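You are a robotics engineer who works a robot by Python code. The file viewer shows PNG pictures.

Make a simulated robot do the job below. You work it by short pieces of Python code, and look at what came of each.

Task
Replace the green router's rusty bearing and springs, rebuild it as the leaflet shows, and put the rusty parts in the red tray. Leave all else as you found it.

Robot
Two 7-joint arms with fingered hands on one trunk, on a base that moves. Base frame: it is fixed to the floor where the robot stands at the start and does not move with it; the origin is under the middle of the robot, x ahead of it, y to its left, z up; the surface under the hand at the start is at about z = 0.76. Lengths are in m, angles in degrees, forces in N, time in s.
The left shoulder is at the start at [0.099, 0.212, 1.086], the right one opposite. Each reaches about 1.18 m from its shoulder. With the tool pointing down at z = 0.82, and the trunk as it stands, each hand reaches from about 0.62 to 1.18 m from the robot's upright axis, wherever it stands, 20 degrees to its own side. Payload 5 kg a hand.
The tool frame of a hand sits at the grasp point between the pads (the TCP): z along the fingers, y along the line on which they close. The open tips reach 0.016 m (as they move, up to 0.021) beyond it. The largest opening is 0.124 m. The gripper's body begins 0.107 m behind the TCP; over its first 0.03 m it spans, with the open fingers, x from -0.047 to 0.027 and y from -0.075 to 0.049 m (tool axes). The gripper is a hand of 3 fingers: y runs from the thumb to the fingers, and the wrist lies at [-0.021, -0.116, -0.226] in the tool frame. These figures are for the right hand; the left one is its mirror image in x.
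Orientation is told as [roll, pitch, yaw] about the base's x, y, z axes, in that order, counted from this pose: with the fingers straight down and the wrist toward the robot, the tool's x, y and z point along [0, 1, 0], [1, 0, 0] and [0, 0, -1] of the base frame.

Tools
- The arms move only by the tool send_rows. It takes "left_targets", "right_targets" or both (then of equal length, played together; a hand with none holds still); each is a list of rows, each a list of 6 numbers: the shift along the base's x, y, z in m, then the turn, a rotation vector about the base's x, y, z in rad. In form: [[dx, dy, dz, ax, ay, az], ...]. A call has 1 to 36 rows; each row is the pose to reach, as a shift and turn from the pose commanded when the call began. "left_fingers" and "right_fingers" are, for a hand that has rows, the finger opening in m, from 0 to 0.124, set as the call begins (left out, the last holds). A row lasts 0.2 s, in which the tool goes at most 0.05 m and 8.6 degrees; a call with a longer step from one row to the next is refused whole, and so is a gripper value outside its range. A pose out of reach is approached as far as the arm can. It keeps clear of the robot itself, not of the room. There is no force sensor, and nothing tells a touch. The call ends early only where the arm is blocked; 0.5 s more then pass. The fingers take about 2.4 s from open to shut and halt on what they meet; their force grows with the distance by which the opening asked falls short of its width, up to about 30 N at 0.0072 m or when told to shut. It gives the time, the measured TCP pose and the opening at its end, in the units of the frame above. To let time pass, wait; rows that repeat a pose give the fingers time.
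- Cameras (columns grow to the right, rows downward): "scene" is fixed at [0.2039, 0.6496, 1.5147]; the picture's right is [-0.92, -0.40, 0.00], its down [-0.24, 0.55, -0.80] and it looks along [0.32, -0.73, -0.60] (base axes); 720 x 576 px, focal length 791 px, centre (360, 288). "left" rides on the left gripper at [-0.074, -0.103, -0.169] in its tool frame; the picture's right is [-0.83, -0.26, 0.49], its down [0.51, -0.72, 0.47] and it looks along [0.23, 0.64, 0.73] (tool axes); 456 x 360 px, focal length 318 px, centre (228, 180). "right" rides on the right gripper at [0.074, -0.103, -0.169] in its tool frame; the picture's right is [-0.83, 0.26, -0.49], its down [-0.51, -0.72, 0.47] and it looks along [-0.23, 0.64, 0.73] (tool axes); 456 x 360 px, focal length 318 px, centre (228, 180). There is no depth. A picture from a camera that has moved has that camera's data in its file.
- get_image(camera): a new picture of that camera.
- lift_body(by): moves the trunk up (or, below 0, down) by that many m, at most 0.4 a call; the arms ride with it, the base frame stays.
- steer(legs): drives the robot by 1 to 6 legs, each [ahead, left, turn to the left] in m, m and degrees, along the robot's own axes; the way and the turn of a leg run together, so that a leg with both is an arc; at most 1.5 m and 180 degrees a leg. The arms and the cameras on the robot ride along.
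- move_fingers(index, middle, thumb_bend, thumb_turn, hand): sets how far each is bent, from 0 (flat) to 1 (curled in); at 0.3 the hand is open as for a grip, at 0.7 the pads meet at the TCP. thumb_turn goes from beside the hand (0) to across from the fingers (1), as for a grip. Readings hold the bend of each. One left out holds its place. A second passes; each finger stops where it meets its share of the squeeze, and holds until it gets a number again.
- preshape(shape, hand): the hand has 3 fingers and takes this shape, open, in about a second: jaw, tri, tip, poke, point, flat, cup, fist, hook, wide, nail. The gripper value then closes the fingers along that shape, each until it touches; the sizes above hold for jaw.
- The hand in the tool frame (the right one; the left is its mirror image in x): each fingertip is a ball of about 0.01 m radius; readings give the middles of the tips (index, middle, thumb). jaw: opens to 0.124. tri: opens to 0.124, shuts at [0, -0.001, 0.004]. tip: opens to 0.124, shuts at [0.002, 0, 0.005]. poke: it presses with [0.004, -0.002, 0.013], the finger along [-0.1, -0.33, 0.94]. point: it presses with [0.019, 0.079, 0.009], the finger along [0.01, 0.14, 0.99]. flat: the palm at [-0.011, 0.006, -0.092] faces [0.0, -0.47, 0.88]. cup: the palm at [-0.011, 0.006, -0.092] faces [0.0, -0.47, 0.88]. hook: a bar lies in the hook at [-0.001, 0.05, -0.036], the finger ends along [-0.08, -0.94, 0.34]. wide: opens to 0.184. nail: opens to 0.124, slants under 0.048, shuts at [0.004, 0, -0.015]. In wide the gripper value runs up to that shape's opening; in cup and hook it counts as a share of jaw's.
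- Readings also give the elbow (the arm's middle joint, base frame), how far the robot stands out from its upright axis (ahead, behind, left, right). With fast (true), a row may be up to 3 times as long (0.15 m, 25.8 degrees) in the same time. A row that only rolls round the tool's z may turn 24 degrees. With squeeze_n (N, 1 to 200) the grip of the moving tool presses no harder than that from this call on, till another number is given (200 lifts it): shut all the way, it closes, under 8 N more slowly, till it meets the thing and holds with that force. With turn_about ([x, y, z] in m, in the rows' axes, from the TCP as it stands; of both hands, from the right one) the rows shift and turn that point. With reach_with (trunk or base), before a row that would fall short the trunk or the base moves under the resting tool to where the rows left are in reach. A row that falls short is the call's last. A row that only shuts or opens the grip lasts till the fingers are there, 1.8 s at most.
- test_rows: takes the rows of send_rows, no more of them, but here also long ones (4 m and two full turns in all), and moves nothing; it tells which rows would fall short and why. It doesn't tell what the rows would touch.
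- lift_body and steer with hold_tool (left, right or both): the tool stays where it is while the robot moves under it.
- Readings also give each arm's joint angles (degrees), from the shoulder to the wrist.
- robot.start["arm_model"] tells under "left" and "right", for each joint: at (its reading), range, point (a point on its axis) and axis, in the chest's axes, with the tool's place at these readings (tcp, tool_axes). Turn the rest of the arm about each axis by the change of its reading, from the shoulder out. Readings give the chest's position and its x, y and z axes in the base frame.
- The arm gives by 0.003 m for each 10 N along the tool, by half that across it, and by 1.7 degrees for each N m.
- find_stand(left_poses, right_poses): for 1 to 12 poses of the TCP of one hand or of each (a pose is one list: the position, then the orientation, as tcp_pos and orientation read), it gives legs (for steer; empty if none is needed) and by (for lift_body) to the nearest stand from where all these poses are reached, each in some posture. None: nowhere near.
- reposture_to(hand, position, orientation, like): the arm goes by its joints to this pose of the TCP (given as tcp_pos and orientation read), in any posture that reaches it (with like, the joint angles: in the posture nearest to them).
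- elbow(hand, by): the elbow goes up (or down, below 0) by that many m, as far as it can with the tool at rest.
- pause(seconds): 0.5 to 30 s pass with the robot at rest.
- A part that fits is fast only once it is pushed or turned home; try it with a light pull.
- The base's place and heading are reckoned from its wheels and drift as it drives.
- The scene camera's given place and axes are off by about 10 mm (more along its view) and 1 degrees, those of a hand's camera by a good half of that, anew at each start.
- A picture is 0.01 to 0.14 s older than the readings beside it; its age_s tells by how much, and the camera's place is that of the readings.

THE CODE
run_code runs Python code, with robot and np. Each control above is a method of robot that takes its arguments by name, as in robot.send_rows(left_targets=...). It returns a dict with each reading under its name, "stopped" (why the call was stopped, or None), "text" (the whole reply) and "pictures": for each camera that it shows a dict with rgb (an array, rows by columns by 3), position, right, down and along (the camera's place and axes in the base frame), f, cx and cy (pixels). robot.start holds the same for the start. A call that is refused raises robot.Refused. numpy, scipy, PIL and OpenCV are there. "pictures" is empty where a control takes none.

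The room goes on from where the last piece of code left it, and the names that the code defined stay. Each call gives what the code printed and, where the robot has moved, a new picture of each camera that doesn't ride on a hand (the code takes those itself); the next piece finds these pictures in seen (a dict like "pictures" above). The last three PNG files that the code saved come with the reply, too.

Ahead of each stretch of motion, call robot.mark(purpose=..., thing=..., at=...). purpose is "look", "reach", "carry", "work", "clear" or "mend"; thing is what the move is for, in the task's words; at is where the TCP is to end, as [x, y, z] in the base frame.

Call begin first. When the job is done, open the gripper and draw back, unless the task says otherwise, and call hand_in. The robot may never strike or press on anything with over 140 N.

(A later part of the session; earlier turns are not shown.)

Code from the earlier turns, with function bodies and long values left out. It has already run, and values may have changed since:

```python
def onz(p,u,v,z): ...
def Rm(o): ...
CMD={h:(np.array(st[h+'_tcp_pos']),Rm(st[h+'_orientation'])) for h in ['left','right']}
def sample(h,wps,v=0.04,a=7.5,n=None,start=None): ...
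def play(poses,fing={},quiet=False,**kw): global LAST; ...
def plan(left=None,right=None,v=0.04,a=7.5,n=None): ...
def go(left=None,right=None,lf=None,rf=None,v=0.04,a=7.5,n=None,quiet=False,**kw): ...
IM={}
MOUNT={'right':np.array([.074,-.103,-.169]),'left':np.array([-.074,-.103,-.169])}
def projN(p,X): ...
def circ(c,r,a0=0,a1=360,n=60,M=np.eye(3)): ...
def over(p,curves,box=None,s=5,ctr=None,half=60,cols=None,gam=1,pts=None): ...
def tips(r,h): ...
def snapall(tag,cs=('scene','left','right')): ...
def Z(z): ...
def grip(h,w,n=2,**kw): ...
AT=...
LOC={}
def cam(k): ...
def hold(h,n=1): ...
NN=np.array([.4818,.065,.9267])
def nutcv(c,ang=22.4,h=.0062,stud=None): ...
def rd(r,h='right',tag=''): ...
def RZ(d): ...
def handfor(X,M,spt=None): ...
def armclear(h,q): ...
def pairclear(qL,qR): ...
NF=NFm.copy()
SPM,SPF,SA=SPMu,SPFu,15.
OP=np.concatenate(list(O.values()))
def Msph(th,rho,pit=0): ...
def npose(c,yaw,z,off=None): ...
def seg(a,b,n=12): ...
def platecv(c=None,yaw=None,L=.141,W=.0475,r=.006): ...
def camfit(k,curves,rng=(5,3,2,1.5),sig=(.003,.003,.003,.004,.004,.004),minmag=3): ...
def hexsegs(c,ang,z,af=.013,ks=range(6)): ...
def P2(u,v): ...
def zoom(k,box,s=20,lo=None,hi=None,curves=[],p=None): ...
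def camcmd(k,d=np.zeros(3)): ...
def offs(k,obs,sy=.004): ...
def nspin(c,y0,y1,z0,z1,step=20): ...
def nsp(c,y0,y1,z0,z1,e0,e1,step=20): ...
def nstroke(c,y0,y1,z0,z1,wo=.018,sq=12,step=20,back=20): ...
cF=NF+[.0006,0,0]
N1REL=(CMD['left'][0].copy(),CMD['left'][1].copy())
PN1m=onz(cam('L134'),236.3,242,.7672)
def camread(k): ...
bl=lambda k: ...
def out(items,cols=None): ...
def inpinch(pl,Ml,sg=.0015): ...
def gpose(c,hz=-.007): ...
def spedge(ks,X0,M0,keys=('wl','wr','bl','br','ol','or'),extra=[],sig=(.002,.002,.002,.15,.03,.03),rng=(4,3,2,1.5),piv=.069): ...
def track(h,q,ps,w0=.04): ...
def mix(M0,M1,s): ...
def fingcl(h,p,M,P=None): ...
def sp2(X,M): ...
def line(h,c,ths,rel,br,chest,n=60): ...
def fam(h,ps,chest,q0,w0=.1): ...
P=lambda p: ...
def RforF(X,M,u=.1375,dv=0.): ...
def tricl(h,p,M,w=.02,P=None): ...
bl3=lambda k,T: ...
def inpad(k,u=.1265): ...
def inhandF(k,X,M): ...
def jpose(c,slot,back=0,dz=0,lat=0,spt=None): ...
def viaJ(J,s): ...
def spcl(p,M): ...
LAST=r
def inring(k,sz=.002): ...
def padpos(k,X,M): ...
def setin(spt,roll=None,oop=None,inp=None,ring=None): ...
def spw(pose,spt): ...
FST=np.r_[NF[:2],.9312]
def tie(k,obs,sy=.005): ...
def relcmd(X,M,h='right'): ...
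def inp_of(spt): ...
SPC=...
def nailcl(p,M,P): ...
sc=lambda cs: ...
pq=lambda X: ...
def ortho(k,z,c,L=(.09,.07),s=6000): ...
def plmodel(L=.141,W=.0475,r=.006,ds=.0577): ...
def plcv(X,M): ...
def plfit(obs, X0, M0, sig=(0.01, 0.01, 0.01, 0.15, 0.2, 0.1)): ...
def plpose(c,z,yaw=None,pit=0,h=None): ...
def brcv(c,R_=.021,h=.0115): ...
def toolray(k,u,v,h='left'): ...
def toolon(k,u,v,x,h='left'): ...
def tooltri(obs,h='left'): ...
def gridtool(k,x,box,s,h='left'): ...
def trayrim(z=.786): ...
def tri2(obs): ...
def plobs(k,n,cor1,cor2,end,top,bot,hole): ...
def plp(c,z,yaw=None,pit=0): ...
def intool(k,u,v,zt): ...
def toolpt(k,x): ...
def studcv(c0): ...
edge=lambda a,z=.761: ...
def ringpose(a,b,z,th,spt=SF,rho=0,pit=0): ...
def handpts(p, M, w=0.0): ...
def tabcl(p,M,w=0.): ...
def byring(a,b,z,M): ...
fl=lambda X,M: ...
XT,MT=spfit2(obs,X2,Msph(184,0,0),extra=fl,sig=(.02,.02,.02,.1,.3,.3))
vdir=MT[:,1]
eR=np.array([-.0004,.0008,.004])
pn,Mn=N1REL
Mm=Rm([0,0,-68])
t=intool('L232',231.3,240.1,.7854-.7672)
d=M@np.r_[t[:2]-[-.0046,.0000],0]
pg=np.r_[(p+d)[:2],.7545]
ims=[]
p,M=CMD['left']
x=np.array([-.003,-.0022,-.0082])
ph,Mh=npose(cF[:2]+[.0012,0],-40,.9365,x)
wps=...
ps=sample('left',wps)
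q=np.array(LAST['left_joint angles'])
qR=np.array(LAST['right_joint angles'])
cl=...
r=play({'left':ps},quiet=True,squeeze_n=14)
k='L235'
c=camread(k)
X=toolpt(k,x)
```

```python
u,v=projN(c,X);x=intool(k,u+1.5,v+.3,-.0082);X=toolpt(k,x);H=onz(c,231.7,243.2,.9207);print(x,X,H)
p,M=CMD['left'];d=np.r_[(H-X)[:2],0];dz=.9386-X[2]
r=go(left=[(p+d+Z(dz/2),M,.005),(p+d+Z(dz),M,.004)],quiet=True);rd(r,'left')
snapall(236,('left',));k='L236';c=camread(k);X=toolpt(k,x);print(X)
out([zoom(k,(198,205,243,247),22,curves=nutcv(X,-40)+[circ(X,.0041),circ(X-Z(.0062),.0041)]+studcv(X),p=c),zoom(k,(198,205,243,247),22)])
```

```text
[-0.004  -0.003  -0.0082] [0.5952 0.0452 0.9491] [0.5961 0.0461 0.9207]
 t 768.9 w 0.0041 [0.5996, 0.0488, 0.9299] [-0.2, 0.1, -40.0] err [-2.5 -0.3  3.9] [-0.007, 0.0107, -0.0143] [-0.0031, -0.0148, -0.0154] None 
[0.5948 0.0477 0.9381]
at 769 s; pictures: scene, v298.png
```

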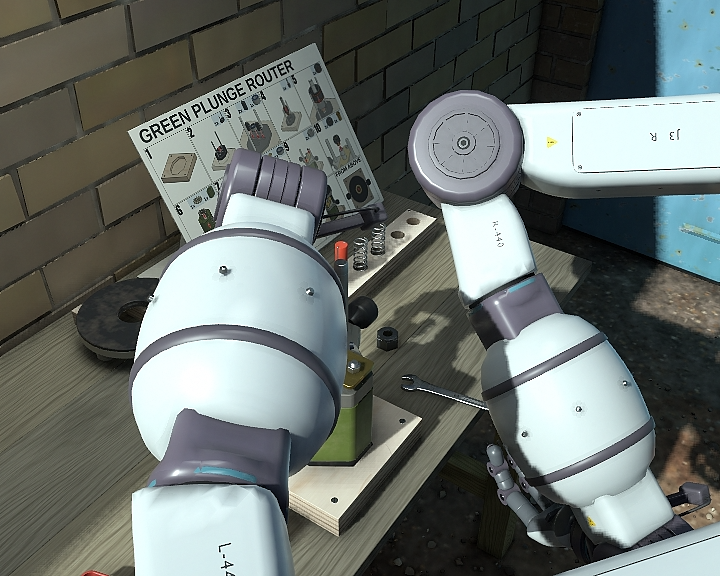

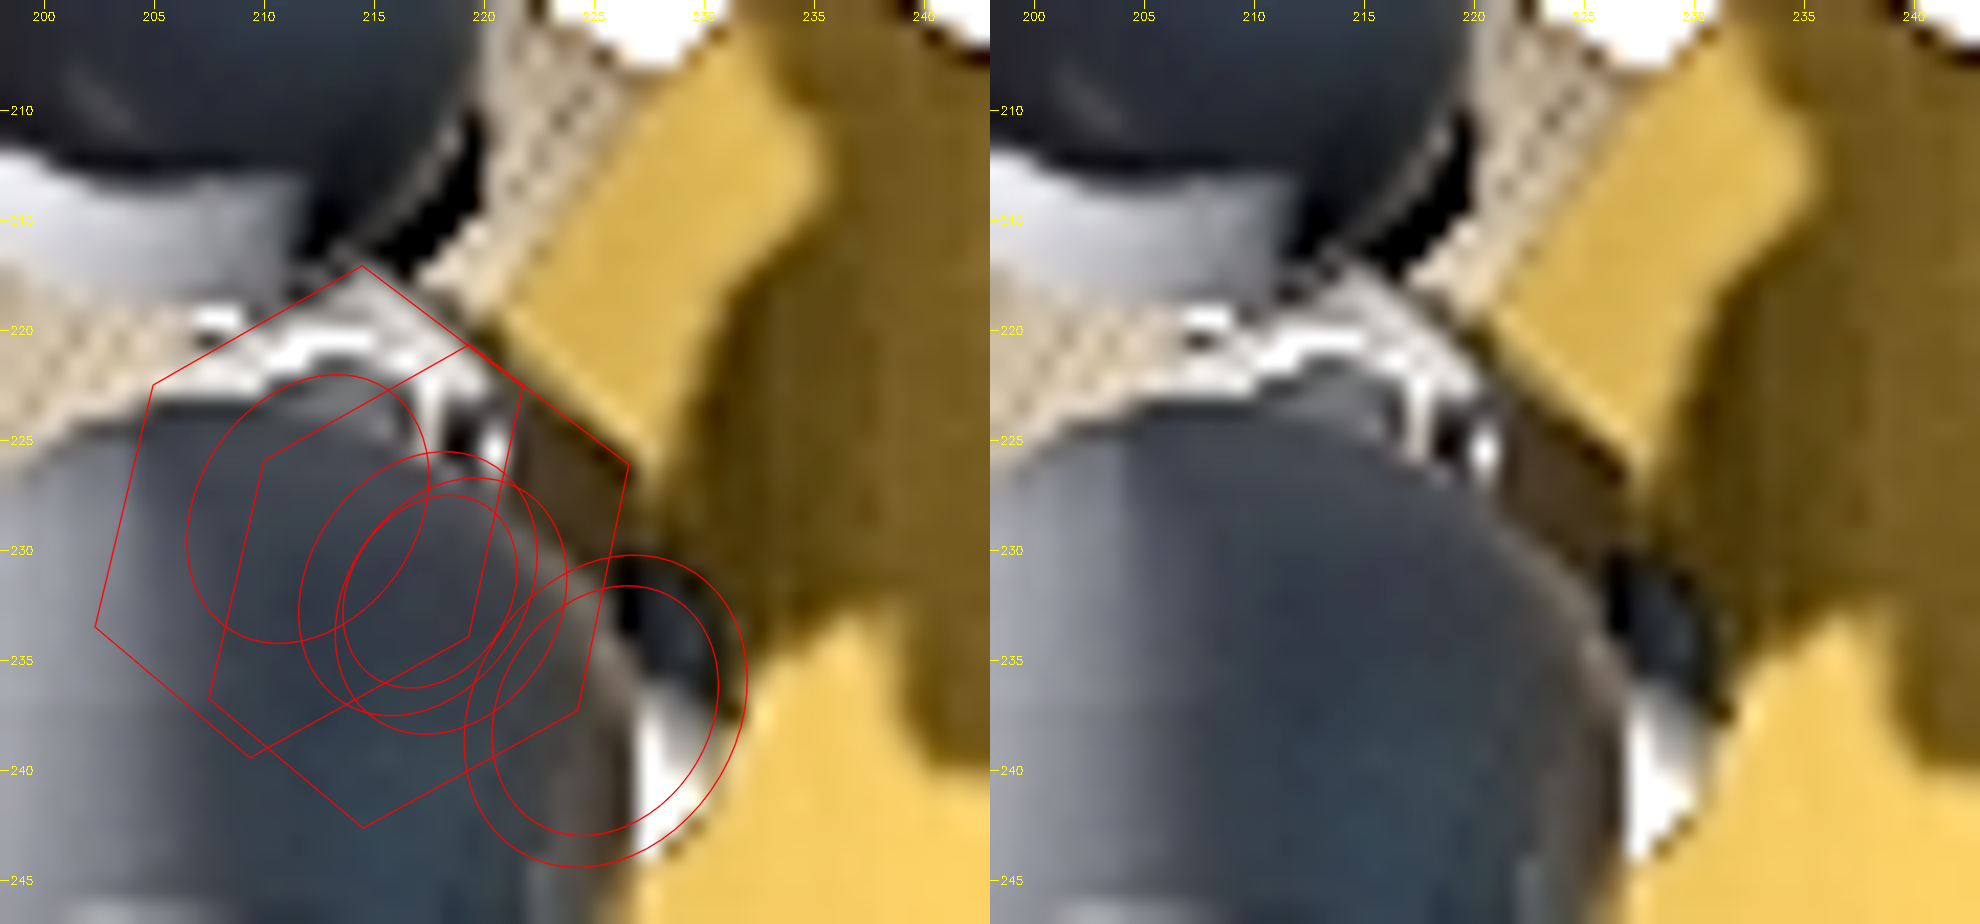

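```python
p,M=CMD['left']
r=go(left=[(p-Z(.0062),M,.002)],quiet=True);rd(r,'left')
snapall(237,('left',));k='L237';c=camread(k);X=toolpt(k,x);print(X)
p,M=CMD['left'];c1=(p+M@np.r_[x[:2],0])[:2];print(c1,cF)
q=np.array(LAST['left_joint angles']);qR=np.array(LAST['right_joint angles']);ps=[npose(cF,y,.919) for y in(-60,-90,-120,-140,-158)]
print([(min(nailcl(a,b,OP)),round(armclear('left',qq),3),round(pairclear(qq,qR),3)) for (a,b),(qq,e) in zip(ps,track('left',q,ps))])
out([zoom(k,(198,205,243,247),22,curves=nutcv(X,-40)+[circ(X,.0041),circ(X-Z(.0062),.0041)]+studcv(X),p=c),zoom(k,(198,205,243,247),22)])
```

```text
t 770.0 w 0.0039 [0.5994, 0.0487, 0.926] [-0.2, 0.1, -40.0] err [-2.7 -0.4  6.2] [-0.007, 0.0107, -0.0143] [-0.0031, -0.0148, -0.0154] None 
[0.5946 0.0476 0.9342]
[0.5973 0.048 ] [0.5964 0.0474 0.9266]
[(np.float64(0.0012), np.float64(0.042), np.float64(0.09)), (np.float64(-0.0002), np.float64(0.048), np.float64(0.127)), (np.float64(0.0015), np.float64(0.035), np.float64(0.116)), (np.float64(0.0098), np.float64(0.028), np.float64(0.109)), (np.float64(0.0108), np.float64(0.022), np.float64(0.106))]
at 770 s; pictures: scene, v299.png
```

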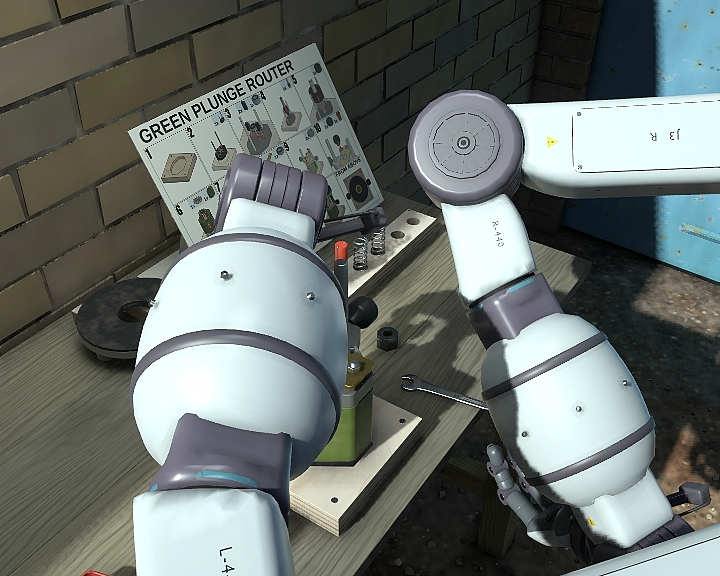

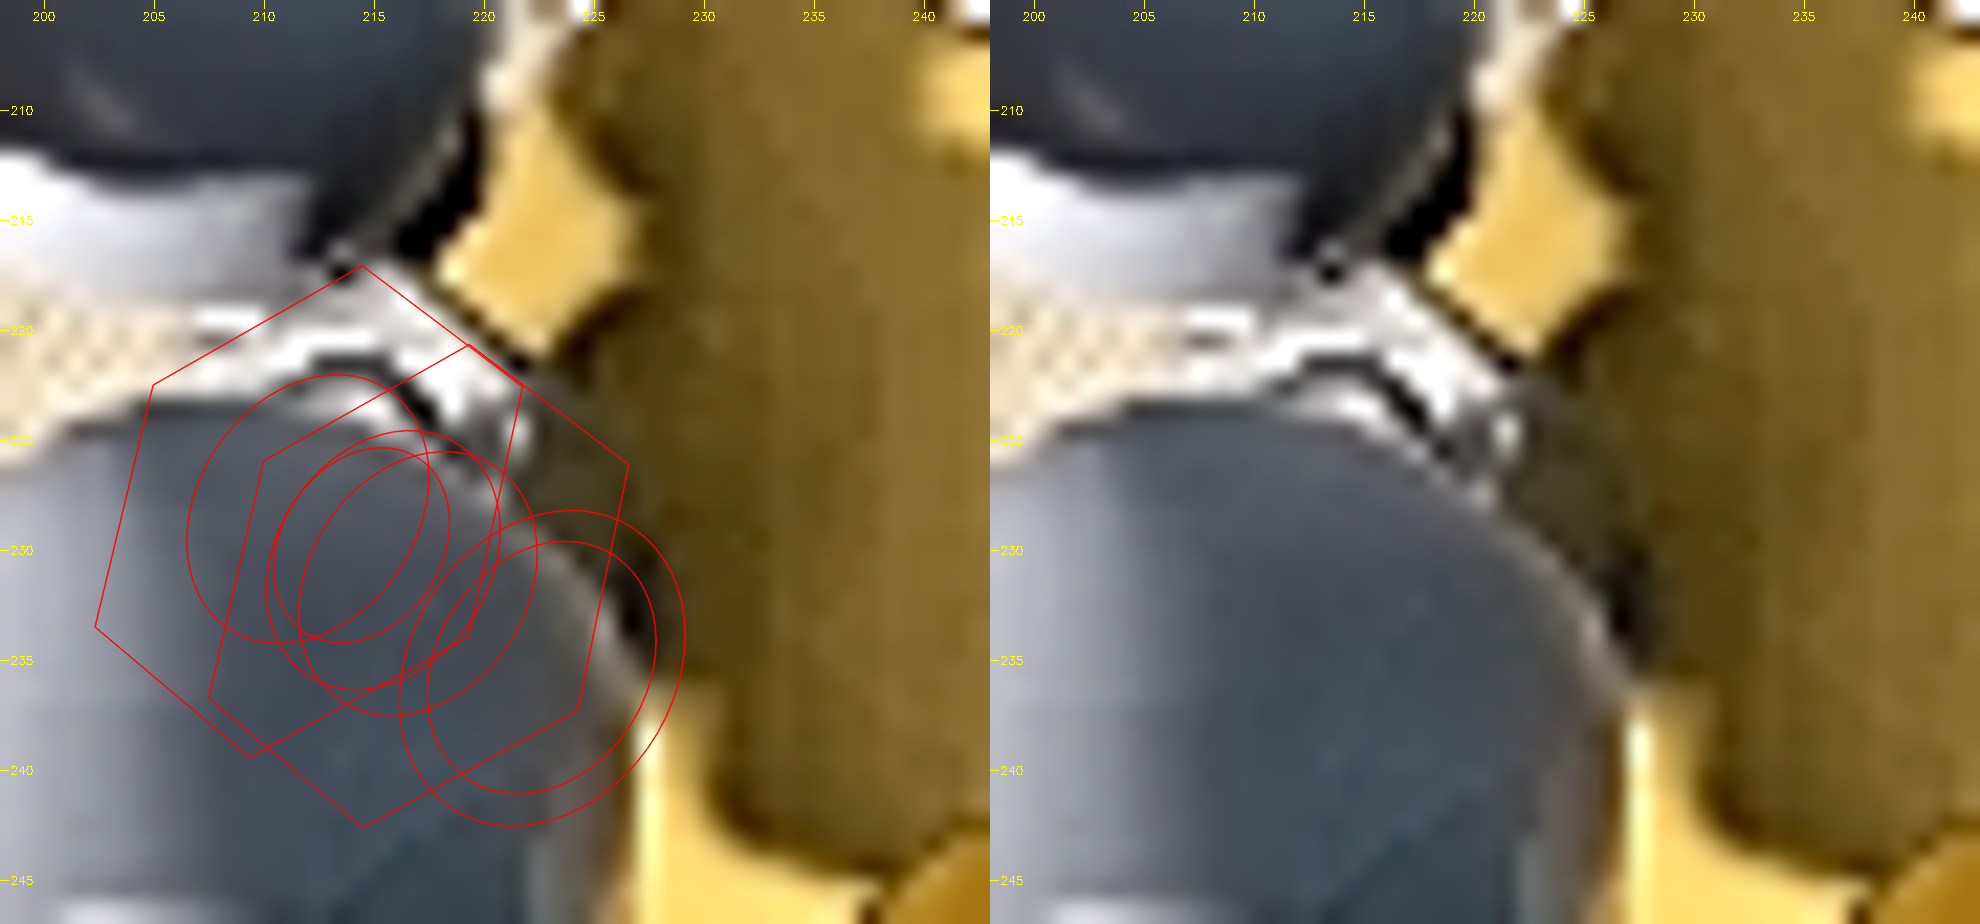

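```python
robot.mark(purpose='work',thing='far plate nut',at=[float(v) for v in npose(cF,-158,.916)[0]])
cF2=np.r_[(c1+cF[:2])/2,0]
ps=[npose(c1,-40,p[2]-.0012,x)]
ys=np.linspace(-40,-158,9)[1:]
for i,yw in enumerate(ys):
    s=(i+1)/len(ys);ps.append(npose(c1*(1-s)+cF2[:2]*s,yw,p[2]-.0012-.0004*s,x))
r=play({'left':ps},quiet=True);rd(r,'left')
z=.9195
for i in range(2):
    r=nstroke(cF2,-38,-158,z,z-.0009,sq=14,back=15 if i==0 else 20)
    if r is None: break
    z-=.00042
pl=hold('left',1)+nsp(cF2,-158,-38,z,z,npose(cF2,-158,z)[0]-CMD['left'][0],np.zeros(3),20)
r=play({'left':pl},{'left':.018},quiet=True);rd(r,'left')
snapall(238,('left',));LOC['L238']=camread('L238')
out([zoom('L238',(192,200,237,245),20,curves=nutcv(np.r_[NF[:2],.930],22,stud=.9312)),zoom('L238',(192,200,237,245),20)])
```

```text
t 772.3 w 0.0047 [0.5939, 0.0417, 0.9247] [0.5, 0.2, -157.9] err [-1.7 -1.2  6.5] [-0.007, 0.0107, -0.0143] [-0.0031, -0.0148, -0.0154] None 
t 778.9 w 0.005 d0 [-2.6  0.   3.4] d1 [-3.2  0.5  4.3] [-0.0058, 0.0113, -0.0147] [-0.0025, -0.0149, -0.0174] [0.1, -0.3, -157.9]  
t 785.3 w 0.0066 d0 [-2.3  0.4  3.6] d1 [-2.5  0.3  4.6] [-0.0059, 0.0132, -0.0145] [-0.0024, -0.0152, -0.017] [0.1, -0.3, -158.5]  
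 t 788.3 w 0.018 [0.5972, 0.0521, 0.9221] [-0.1, -0.2, -38.1] err [-2.4  1.5  3.4] [-0.0056, 0.019, -0.0135] [-0.0017, -0.0202, -0.0171] None
at 788 s; pictures: scene, v300.png
```

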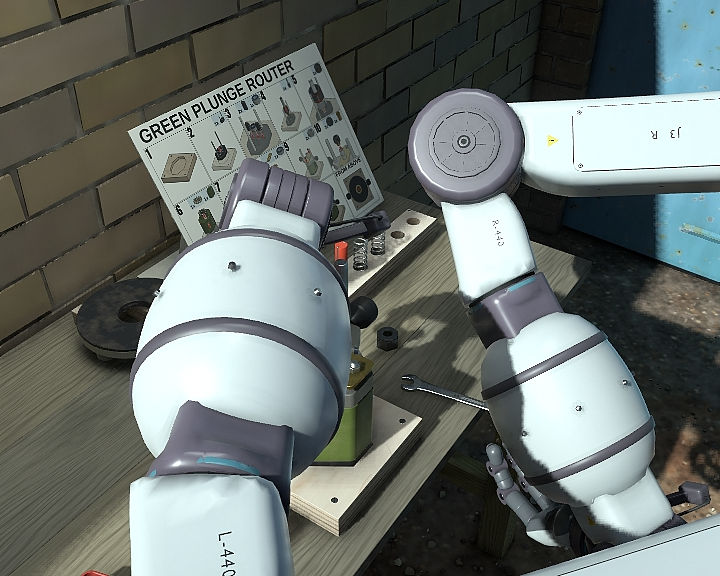

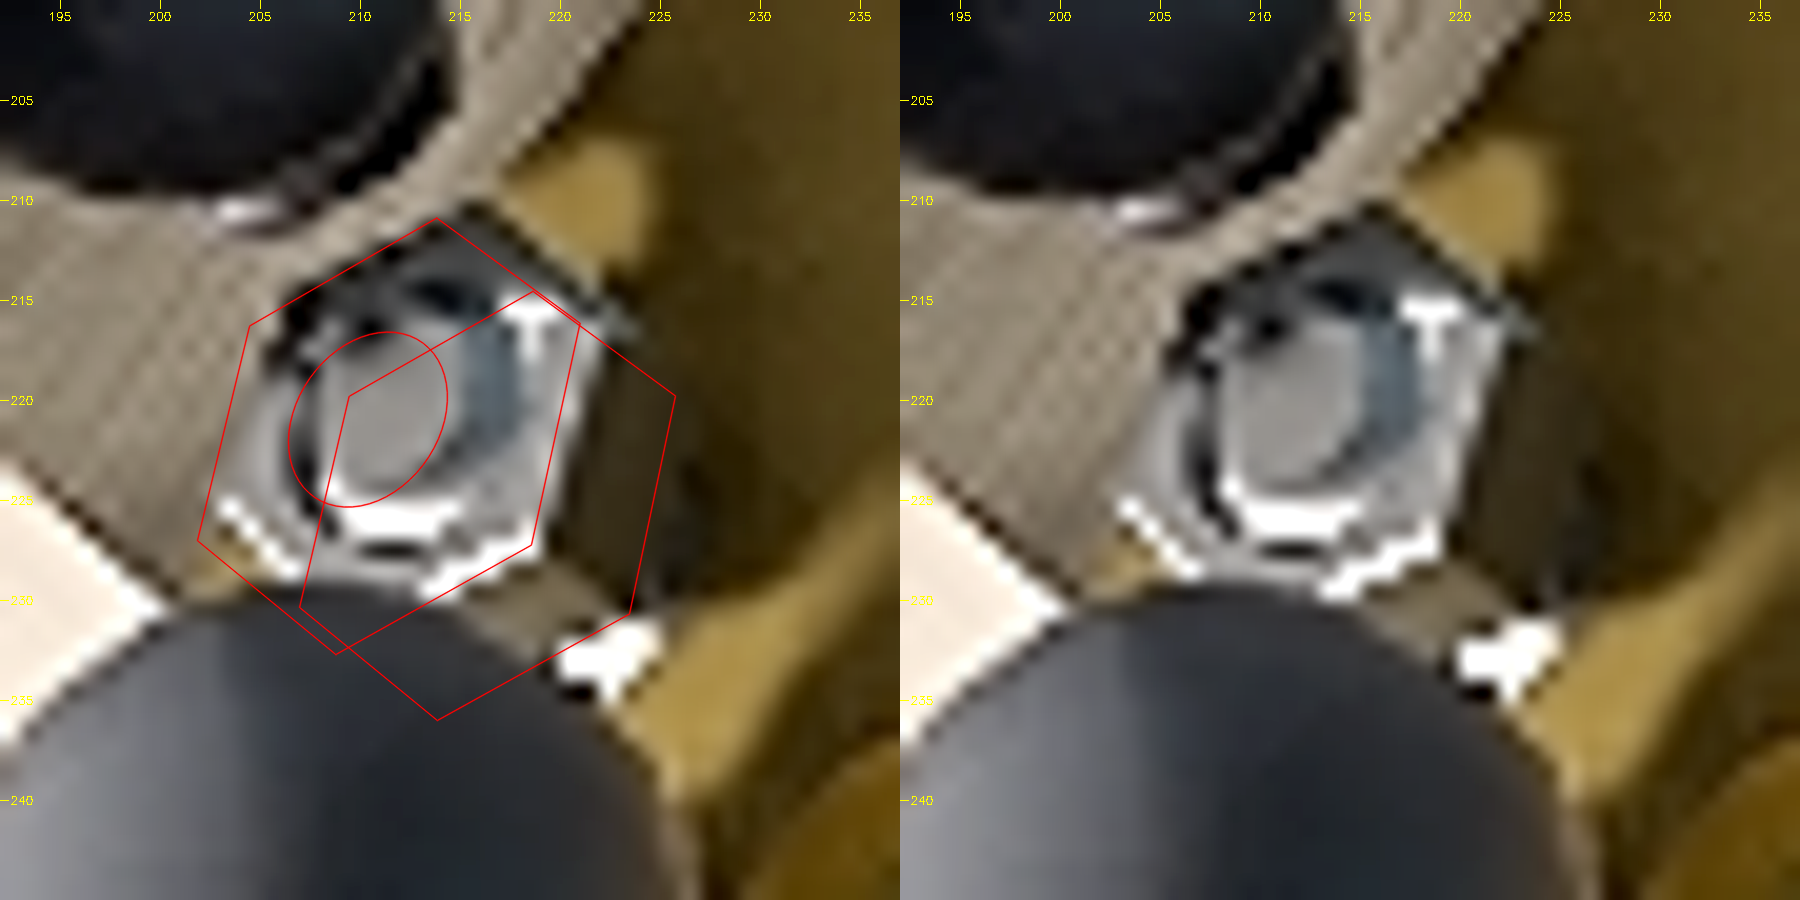

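```python
def fstroke(z,y1,tag,y0=-38,dz=.0004):
    r=nstroke(cF2,y0,y1,z,z-dz,sq=14)
    if r is None: return None
    pl=hold('left',1)+nsp(cF2,y1,y0,z-dz,z-dz,np.zeros(3),np.zeros(3),20)
    r=play({'left':pl},{'left':.018},quiet=True)
    if r['stopped']: print(r['text']);return None
    snapall(tag,('left',));LOC['L%s'%tag]=camread('L%s'%tag);return r
z=CMD['left'][0][2];ks=[]
for i in range(8):
    if fstroke(z,-158,'239_%d'%i) is None: break
    z-=.0004;ks.append('L239_%d'%i)
print(z)
out([zoom(k,(196,204,232,240),13) for k in ks],4)
```

```text
t 791.0 w 0.0073 d0 [-2.4  1.5  3.4] d1 [-0.1 -1.4  4.4] [-0.0057, 0.0131, -0.0137] [-0.0026, -0.014, -0.0171] [0.4, -0.3, -157.9]  
t 796.7 w 0.0046 d0 [-1.7 -0.3  4.6] d1 [-2.2 -0.7  4.1] [-0.007, 0.0118, -0.0139] [-0.0016, -0.0148, -0.016] [0.4, -0.4, -158.4]  
t 803.1 w 0.0047 d0 [-2.4 -0.7  4.5] d1 [-2.5 -0.2  6.5] [-0.0061, 0.0132, -0.0143] [-0.002, -0.014, -0.017] [0.3, -0.3, -158.1]  
t 808.9 w 0.0058 d0 [-1.5  1.5  3.1] d1 [-2.  -0.1  3.1] [-0.0058, 0.0133, -0.0137] [-0.0017, -0.0151, -0.017] [0.3, 0.0, -158.1]  
t 814.7 w 0.0054 d0 [-1.   0.3  3.9] d1 [-2.  -1.   5.7] [-0.0058, 0.0133, -0.013] [-0.0018, -0.015, -0.0155] [0.7, -0.5, -158.4]  
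t 820.3 w 0.0043 d0 [-2.7  0.6  2.3] d1 [-2.6 -0.5  4.6] [-0.006, 0.0119, -0.0134] [-0.0022, -0.0155, -0.0162] [0.1, -0.4, -158.0]  
t 825.9 w 0.0055 d0 [-0.9  0.3  3. ] d1 [-2.4  0.3  4. ] [-0.0057, 0.0114, -0.0137] [-0.0019, -0.0152, -0.0165] [0.5, 0.0, -157.8]  
t 831.6 w 0.0056 d0 [-1.1 -1.1  3.3] d1 [-1.8 -0.6  4.8] [-0.0059, 0.0123, -0.0137] [-0.0025, -0.0156, -0.016] [0.3, -0.1, -158.3]  
0.9154600000000004
at 834 s; pictures: scene, v301.png
```

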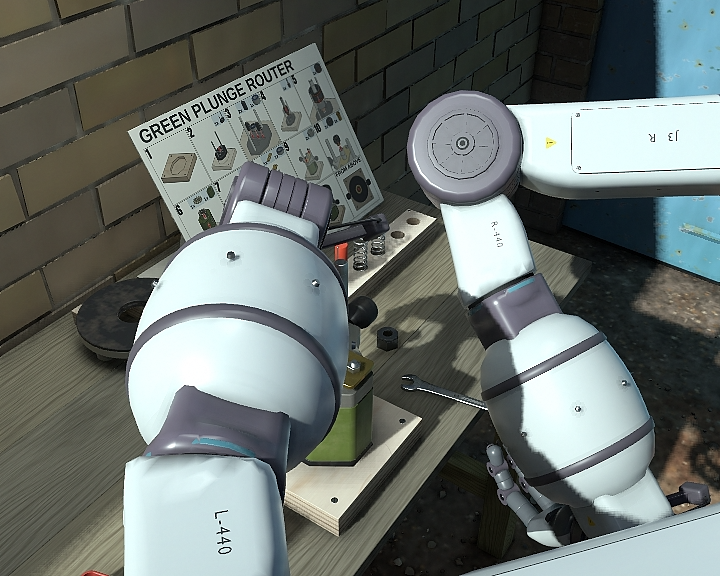

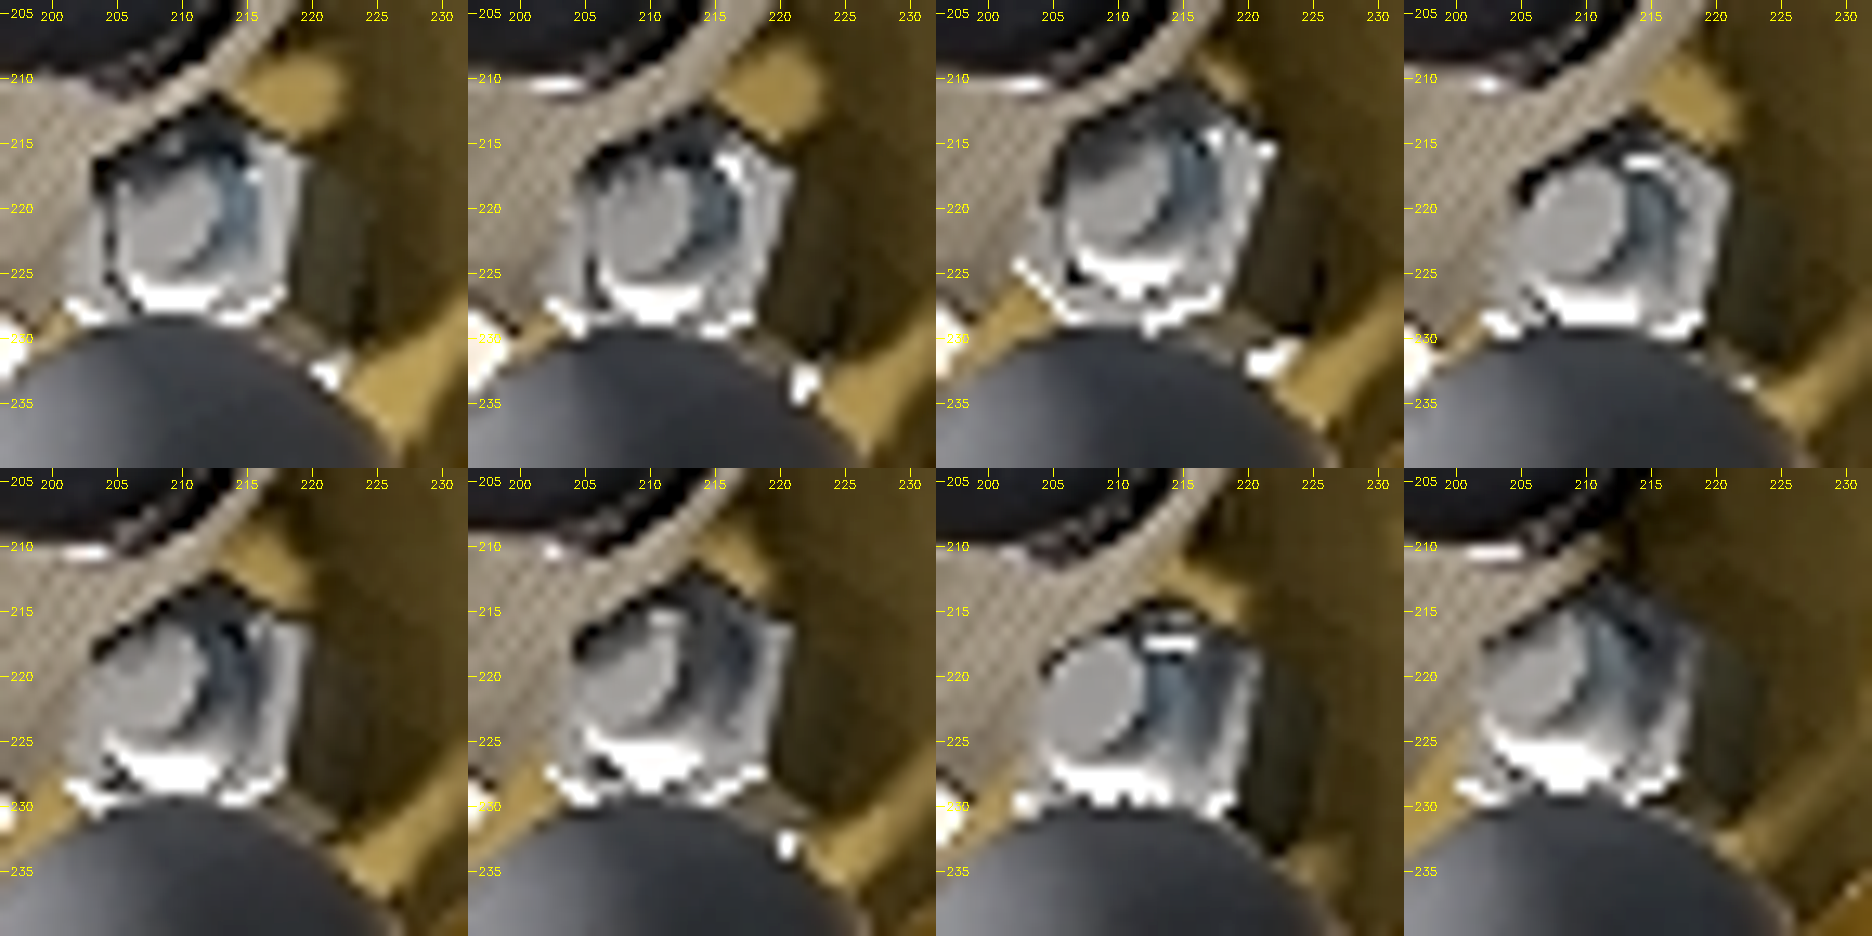

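```python
z=.9152
r=fstroke(z,-143,240,dz=.0002)
def nshow(k,c0,angs,zt=.9267):
    return [zoom(k,(196,204,232,240),13)]+[zoom(k,(196,204,232,240),13,curves=nutcv(np.r_[c0[:2],zt],a,stud=.9312)) for a in angs]
out(nshow('L239_7',NF,[22.4])+nshow('L240',NF,[22.4,37]),5)
```

```text
t 836.9 w 0.0056 d0 [-0.1  0.5  2.4] d1 [-2.3 -0.2  5.2] [-0.0065, 0.0123, -0.0138] [-0.0025, -0.0152, -0.0161] [0.7, -0.2, -142.9]
at 840 s; pictures: scene, v302.png
```

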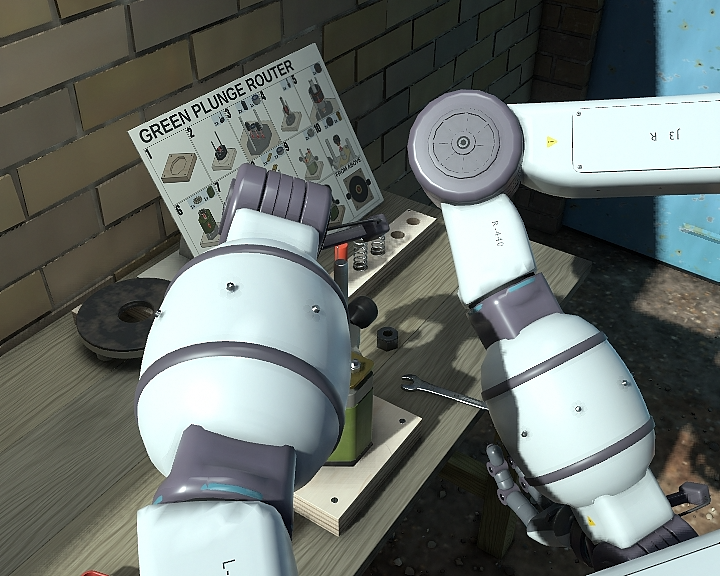

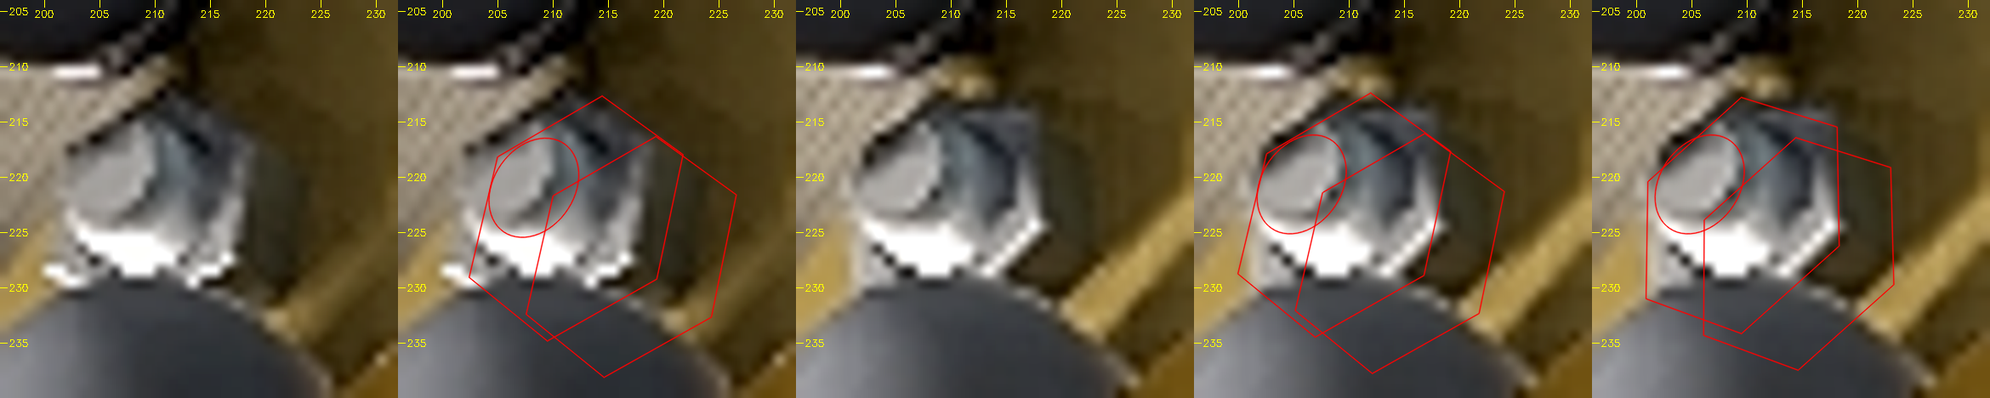

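```python
r=fstroke(.915,-128,241,dz=0)
out(nshow('L240',NF,[40])+nshow('L241',NF,[22.4,52]),5)
```

```text
t 842.0 w 0.0068 d0 [-1.7 -0.1  2.2] d1 [-1.6 -0.7  2.3] [-0.0056, 0.0133, -0.0136] [-0.0044, -0.0151, -0.0174] [0.4, -0.6, -128.0]
at 845 s; pictures: scene, v303.png
```

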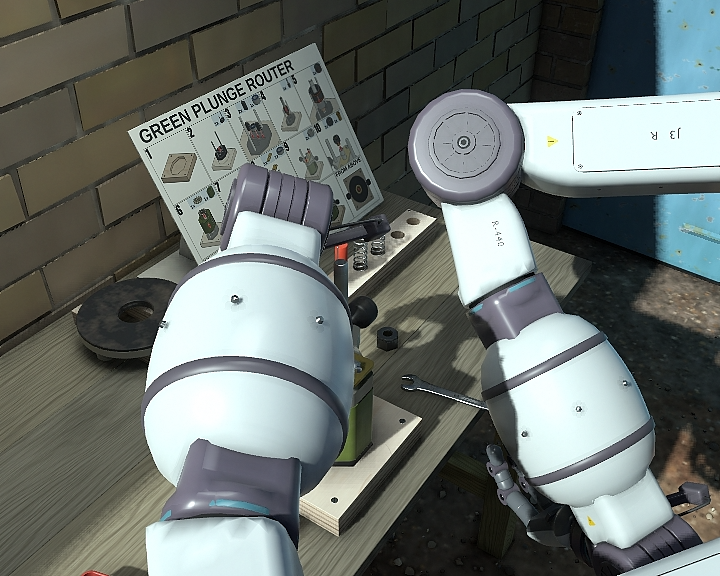

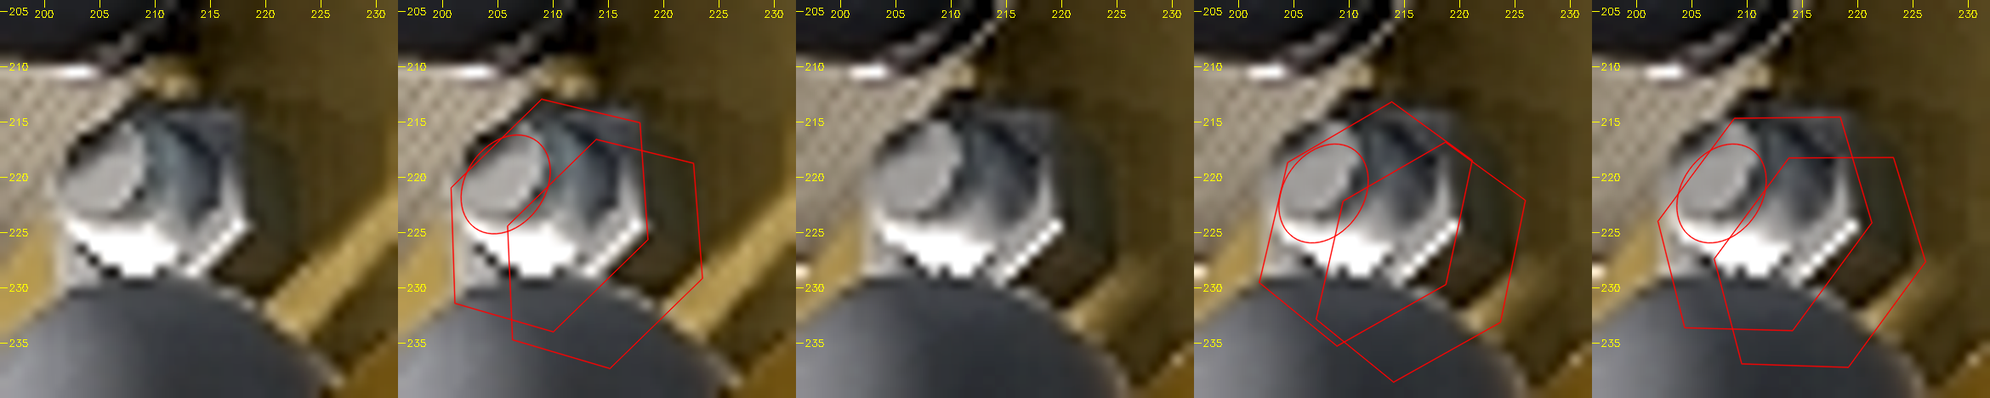

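```python
qR=np.array(LAST['right_joint angles']);qL=np.array(LAST['left_joint angles']);print(qR,qL,SA)
SF=setin(SPC,roll=-6,oop=0,inp=3,ring=[.0115,0.,.005]);pF=handfor(XT,MT,SF)
def rpath(wps,start,q,n=None,**k):
    ps=sample('right',wps,start=start,n=n,**k);return ps,track('right',q,ps)
psA,trA=rpath([pF],CMD['right'],qR)
psB,trB=rpath([(pF[0]+Z(.05),pF[1]),(pF[0]+Z(.15)+[-.01,.03,0],RZ(20)@pF[1]),jpose(NN,-129,.021,.002,spt=SF),jpose(NN,-129,0,0,spt=SF),jpose(NN,-145,0,0,spt=SF),jpose(NN,-162,0,0,spt=SF)],pF,trA[-1][0])
allq=[q for q,e in trA+trB]
for (p,M),(q,e) in list(zip(psA+psB,trA+trB))[6::2]: print(p.round(3),round(e,4),q.round(),round(armclear('right',q),3),round(tricl('right',p,M,.005),3))
for pl,yw in [([.60,.075,.985],-72),([.62,.09,1.0],-85),([.64,.12,1.0],-90),([.66,.10,.985],-80),([.62,.16,.99],-95),([.66,.16,.99],-100),([.60,.20,.99],-100),([.68,.06,.985],-60)]:
    pl=np.array(pl);Ml=Rm([0,0,yw]);ps=sample('left',[(CMD['left'][0]+Z(.03),None),(pl,Ml)]);q,e=track('left',qL,ps)[-1]
    A=Ml@AT['left'];cv=dict(cam('L241'));cv.update(position=pl+Ml@MOUNT['left'],right=A[:,0],down=A[:,1],along=A[:,2])
    print(pl,yw,'pair',np.round([pairclear(q,a) for a in allq[9::3]],3),'nut px',projN(cv,NN).round(),'ring px',projN(cv,XT+MT@[.1495,0,0]).round(),round(min(nailcl(pl,Ml,OP)),3))
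```

```text
[ 117.6  -11.7 -140.4  123.5   60.2 -115.3    4.6] [105.5  45.1 -74.4 113.8  62.8 -65.7  31.4] 15.0
[ 0.334 -0.088  0.762] 0.0 [ 123.   -5. -136.  107.   92. -104.   15.] -0.07 0.127
[ 0.336 -0.095  0.763] 0.0 [ 123.   -2. -134.  104.   97. -104.   16.] -0.067 0.107
[ 0.335 -0.092  0.825] 0.0 [ 130.   -3. -133.  110.  101. -103.   16.] -0.006 0.112
[ 0.328 -0.07   0.897] 0.0 [ 141.   -9. -130.  119.  101. -101.   11.] 0.067 0.135
[ 0.349 -0.036  0.923] 0.0 [ 145.  -12. -128.  122.   95. -101.    4.] 0.093 0.111
[0.359 0.005 0.923] 0.0 [ 144.  -15. -126.  114.   99. -103.    2.] 0.093 0.088
[0.348 0.037 0.923] 0.0 [ 142.  -17. -126.  103.  110. -105.    6.] 0.093 0.092
[0.344 0.062 0.923] 0.0 [ 140.  -18. -126.   96.  118. -107.    8.] 0.093 0.097
[0.6   0.075 0.985] -72 pair [0.111 0.088 0.089 0.039] nut px [424. 229.] ring px [544. 113.] 0.016
[0.62 0.09 1.  ] -85 pair [0.132 0.143 0.14  0.075] nut px [421. 176.] ring px [480.  85.] 0.052
[0.64 0.12 1.  ] -90 pair [0.161 0.187 0.168 0.09 ] nut px [410. 128.] ring px [452.  62.] 0.076
[0.66  0.1   0.985] -80 pair [0.172 0.168 0.157 0.08 ] nut px [491. 143.] ring px [545.  60.] 0.081
[0.62 0.16 0.99] -95 pair [0.157 0.188 0.182 0.101] nut px [343. 104.] ring px [394.  53.] 0.053
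[0.66 0.16 0.99] -100 pair [0.189 0.213 0.185 0.099] nut px [363.  75.] ring px [391.  40.] 0.087
[0.6  0.2  0.99] -100 pair [0.159 0.18  0.194 0.116] nut px [289.  98.] ring px [344.  56.] 0.047
[0.68  0.06  0.985] -60 pair [0.134 0.128 0.133 0.06 ] nut px [650. 311.] ring px [778. 151.] 0.078
at 845 s; pictures: none, as the robot has not moved
```

```python
def lview(pl,yw,pts):
    pl=np.array(pl);Ml=Rm([0,0,yw]);A=Ml@AT['left'];cv=dict(cam('L241'));cv.update(position=pl+Ml@MOUNT['left'],right=A[:,0],down=A[:,1],along=A[:,2]);return [projN(cv,X).round().tolist() for X in pts],cv['position'].round(3)
for pl,yw in [([.595,.085,.995],-88),([.60,.09,.995],-92),([.595,.07,.99],-92),([.59,.07,.99],-96),([.60,.08,.99],-98)]:
    pl=np.array(pl);Ml=Rm([0,0,yw]);ps=sample('left',[(CMD['left'][0]+Z(.03),None),(pl,Ml)]);q,e=track('left',qL,ps)[-1]
    print(pl,yw,'pair',np.round([pairclear(q,a) for a in allq[9::3]],3),lview(pl,yw,[NN,XT+MT@[.1495,0,0],NF]),[round(min(nailcl(a,b,OP)),3) for a,b in ps])
```

```text
[0.595 0.085 0.995] -88 pair [0.106 0.126 0.122 0.065] ([[385.0, 188.0], [447.0, 92.0], [249.0, 234.0]], array([0.517, 0.185, 1.164])) [np.float64(0.016), np.float64(0.011), np.float64(0.007), np.float64(0.006), np.float64(0.008), np.float64(0.012), np.float64(0.018), np.float64(0.025), np.float64(0.028)]
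[0.6   0.09  0.995] -92 pair [0.111 0.141 0.137 0.07 ] ([[379.0, 173.0], [429.0, 86.0], [250.0, 228.0]], array([0.53 , 0.196, 1.164])) [np.float64(0.016), np.float64(0.011), np.float64(0.007), np.float64(0.008), np.float64(0.012), np.float64(0.018), np.float64(0.025), np.float64(0.034), np.float64(0.038)]
[0.595 0.07  0.99 ] -92 pair [0.098 0.125 0.123 0.059] ([[389.0, 192.0], [436.0, 94.0], [250.0, 248.0]], array([0.525, 0.176, 1.159])) [np.float64(0.016), np.float64(0.012), np.float64(0.01), np.float64(0.009), np.float64(0.011), np.float64(0.014), np.float64(0.019), np.float64(0.024), np.float64(0.027)]
[0.59 0.07 0.99] -96 pair [0.092 0.13  0.128 0.059] ([[375.0, 189.0], [415.0, 94.0], [244.0, 252.0]], array([0.527, 0.18 , 1.159])) [np.float64(0.016), np.float64(0.013), np.float64(0.009), np.float64(0.008), np.float64(0.009), np.float64(0.011), np.float64(0.014), np.float64(0.018), np.float64(0.023), np.float64(0.026)]
[0.6  0.08 0.99] -98 pair [0.104 0.148 0.14  0.067] ([[374.0, 170.0], [407.0, 86.0], [248.0, 237.0]], array([0.541, 0.192, 1.159])) [np.float64(0.016), np.float64(0.012), np.float64(0.009), np.float64(0.009), np.float64(0.012), np.float64(0.016), np.float64(0.022), np.float64(0.028), np.float64(0.035), np.float64(0.038)]
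at 845 s; pictures: none, as the robot has not moved
```

```python
LW3=(np.array([.602,.08,.992]),Rm([0,0,-95]))
pW=(pF[0]-vdir*.022-eR,pF[1])
robot.mark(purpose='mend',thing='spanner (take it anew at the bench edge)',at=[float(v) for v in pF[0]])
p,M=CMD['left']
P=plan(left=[(p+Z(.03),M,.015),(p+Z(.06)+[.012,.008,0],mix(M,LW3[1],.4)),LW3],right=[((CMD['right'][0]+pW[0])/2-vdir*.004,mix(CMD['right'][1],pW[1],.5)),pW],a=6.5)
tl=track('left',qL,P['left']);tr=track('right',qR,P['right'])
for (a,b),(c_,d_),(q1,e1),(q2,e2) in zip(P['left'],P['right'],tl,tr):
    T=c_+np.array([[.0115,.02,.004],[-.012,.02,.004],[0,-.02,.002]])@d_.T
    print(round(min(nailcl(a,b,OP)),3),round(pairclear(q1,q2),3),tabcl(c_,d_,.02).min(),(((T-XT)@MT+[0,0,.00275])*1e3).round().tolist())
r=play(P,{'right':.018},quiet=True);rd(r);rd(r,'left');print(r['right_joint angles'],r['right_fingertips'])
snapall(242);LOC['R242']=camread('R242');LOC['L242']=camread('L242');T=tips(r,'right')
out([over(cam('L242'),sp2(XT,MT)+nutcv(NN,21)+nutcv(NF,41),box=(200,40,456,280),s=4),over(cam('R242'),sp2(XT,MT)+bl3('R242',T),box=(150,160,456,360),s=3)])
```

```text
0.006 0.028 0.034 [[151.0, -30.0, -28.0], [135.0, -47.0, -28.0], [149.0, -44.0, 11.0]]
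0.016 0.026 0.032 [[151.0, -29.0, -28.0], [134.0, -45.0, -28.0], [148.0, -43.0, 11.0]]
0.015 0.035 0.03 [[151.0, -29.0, -27.0], [133.0, -43.0, -27.0], [147.0, -42.0, 12.0]]
0.015 0.052 0.029 [[151.0, -28.0, -27.0], [131.0, -41.0, -27.0], [146.0, -41.0, 12.0]]
0.017 0.07 0.027 [[151.0, -28.0, -27.0], [130.0, -39.0, -27.0], [144.0, -40.0, 13.0]]
0.022 0.088 0.026 [[151.0, -28.0, -26.0], [129.0, -37.0, -26.0], [143.0, -39.0, 13.0]]
0.023 0.105 0.024 [[151.0, -26.0, -26.0], [129.0, -34.0, -26.0], [142.0, -37.0, 14.0]]
0.025 0.121 0.023 [[151.0, -25.0, -25.0], [128.0, -30.0, -25.0], [141.0, -34.0, 14.0]]
0.028 0.12 0.021 [[150.0, -23.0, -25.0], [127.0, -27.0, -25.0], [140.0, -32.0, 15.0]]
0.032 0.114 0.02 [[150.0, -22.0, -25.0], [126.0, -24.0, -24.0], [139.0, -29.0, 15.0]]
0.036 0.108 0.014 [[149.0, -21.0, -24.0], [126.0, -20.0, -24.0], [138.0, -27.0, 15.0]]
0.038 0.105 0.009 [[149.0, -20.0, -24.0], [126.0, -19.0, -24.0], [137.0, -26.0, 16.0]]
 t 847.9 w 0.0189 [0.3344, -0.0735, 0.7642] [-176.5, 83.8, -87.6] err [-1.2  0.5  4.9] [0.0127, 0.018, 0.0054] [0.0001, -0.02, 0.0047] None 
 t 847.9 w 0.0188 [0.6004, 0.0802, 0.9959] [0.2, 0.1, -94.8] err [-1.6  0.2  3.9] [-0.0045, 0.0201, -0.0137] [-0.0032, -0.0198, -0.0169] None 
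[117.0, 0.5, -127.2, 102.3, 92.7, -111.9, 16.9] [[0.0127, 0.018, 0.0054], [-0.013, 0.0185, 0.0036], [0.0001, -0.02, 0.0047]]
at 848 s; pictures: scene, v304.png
```

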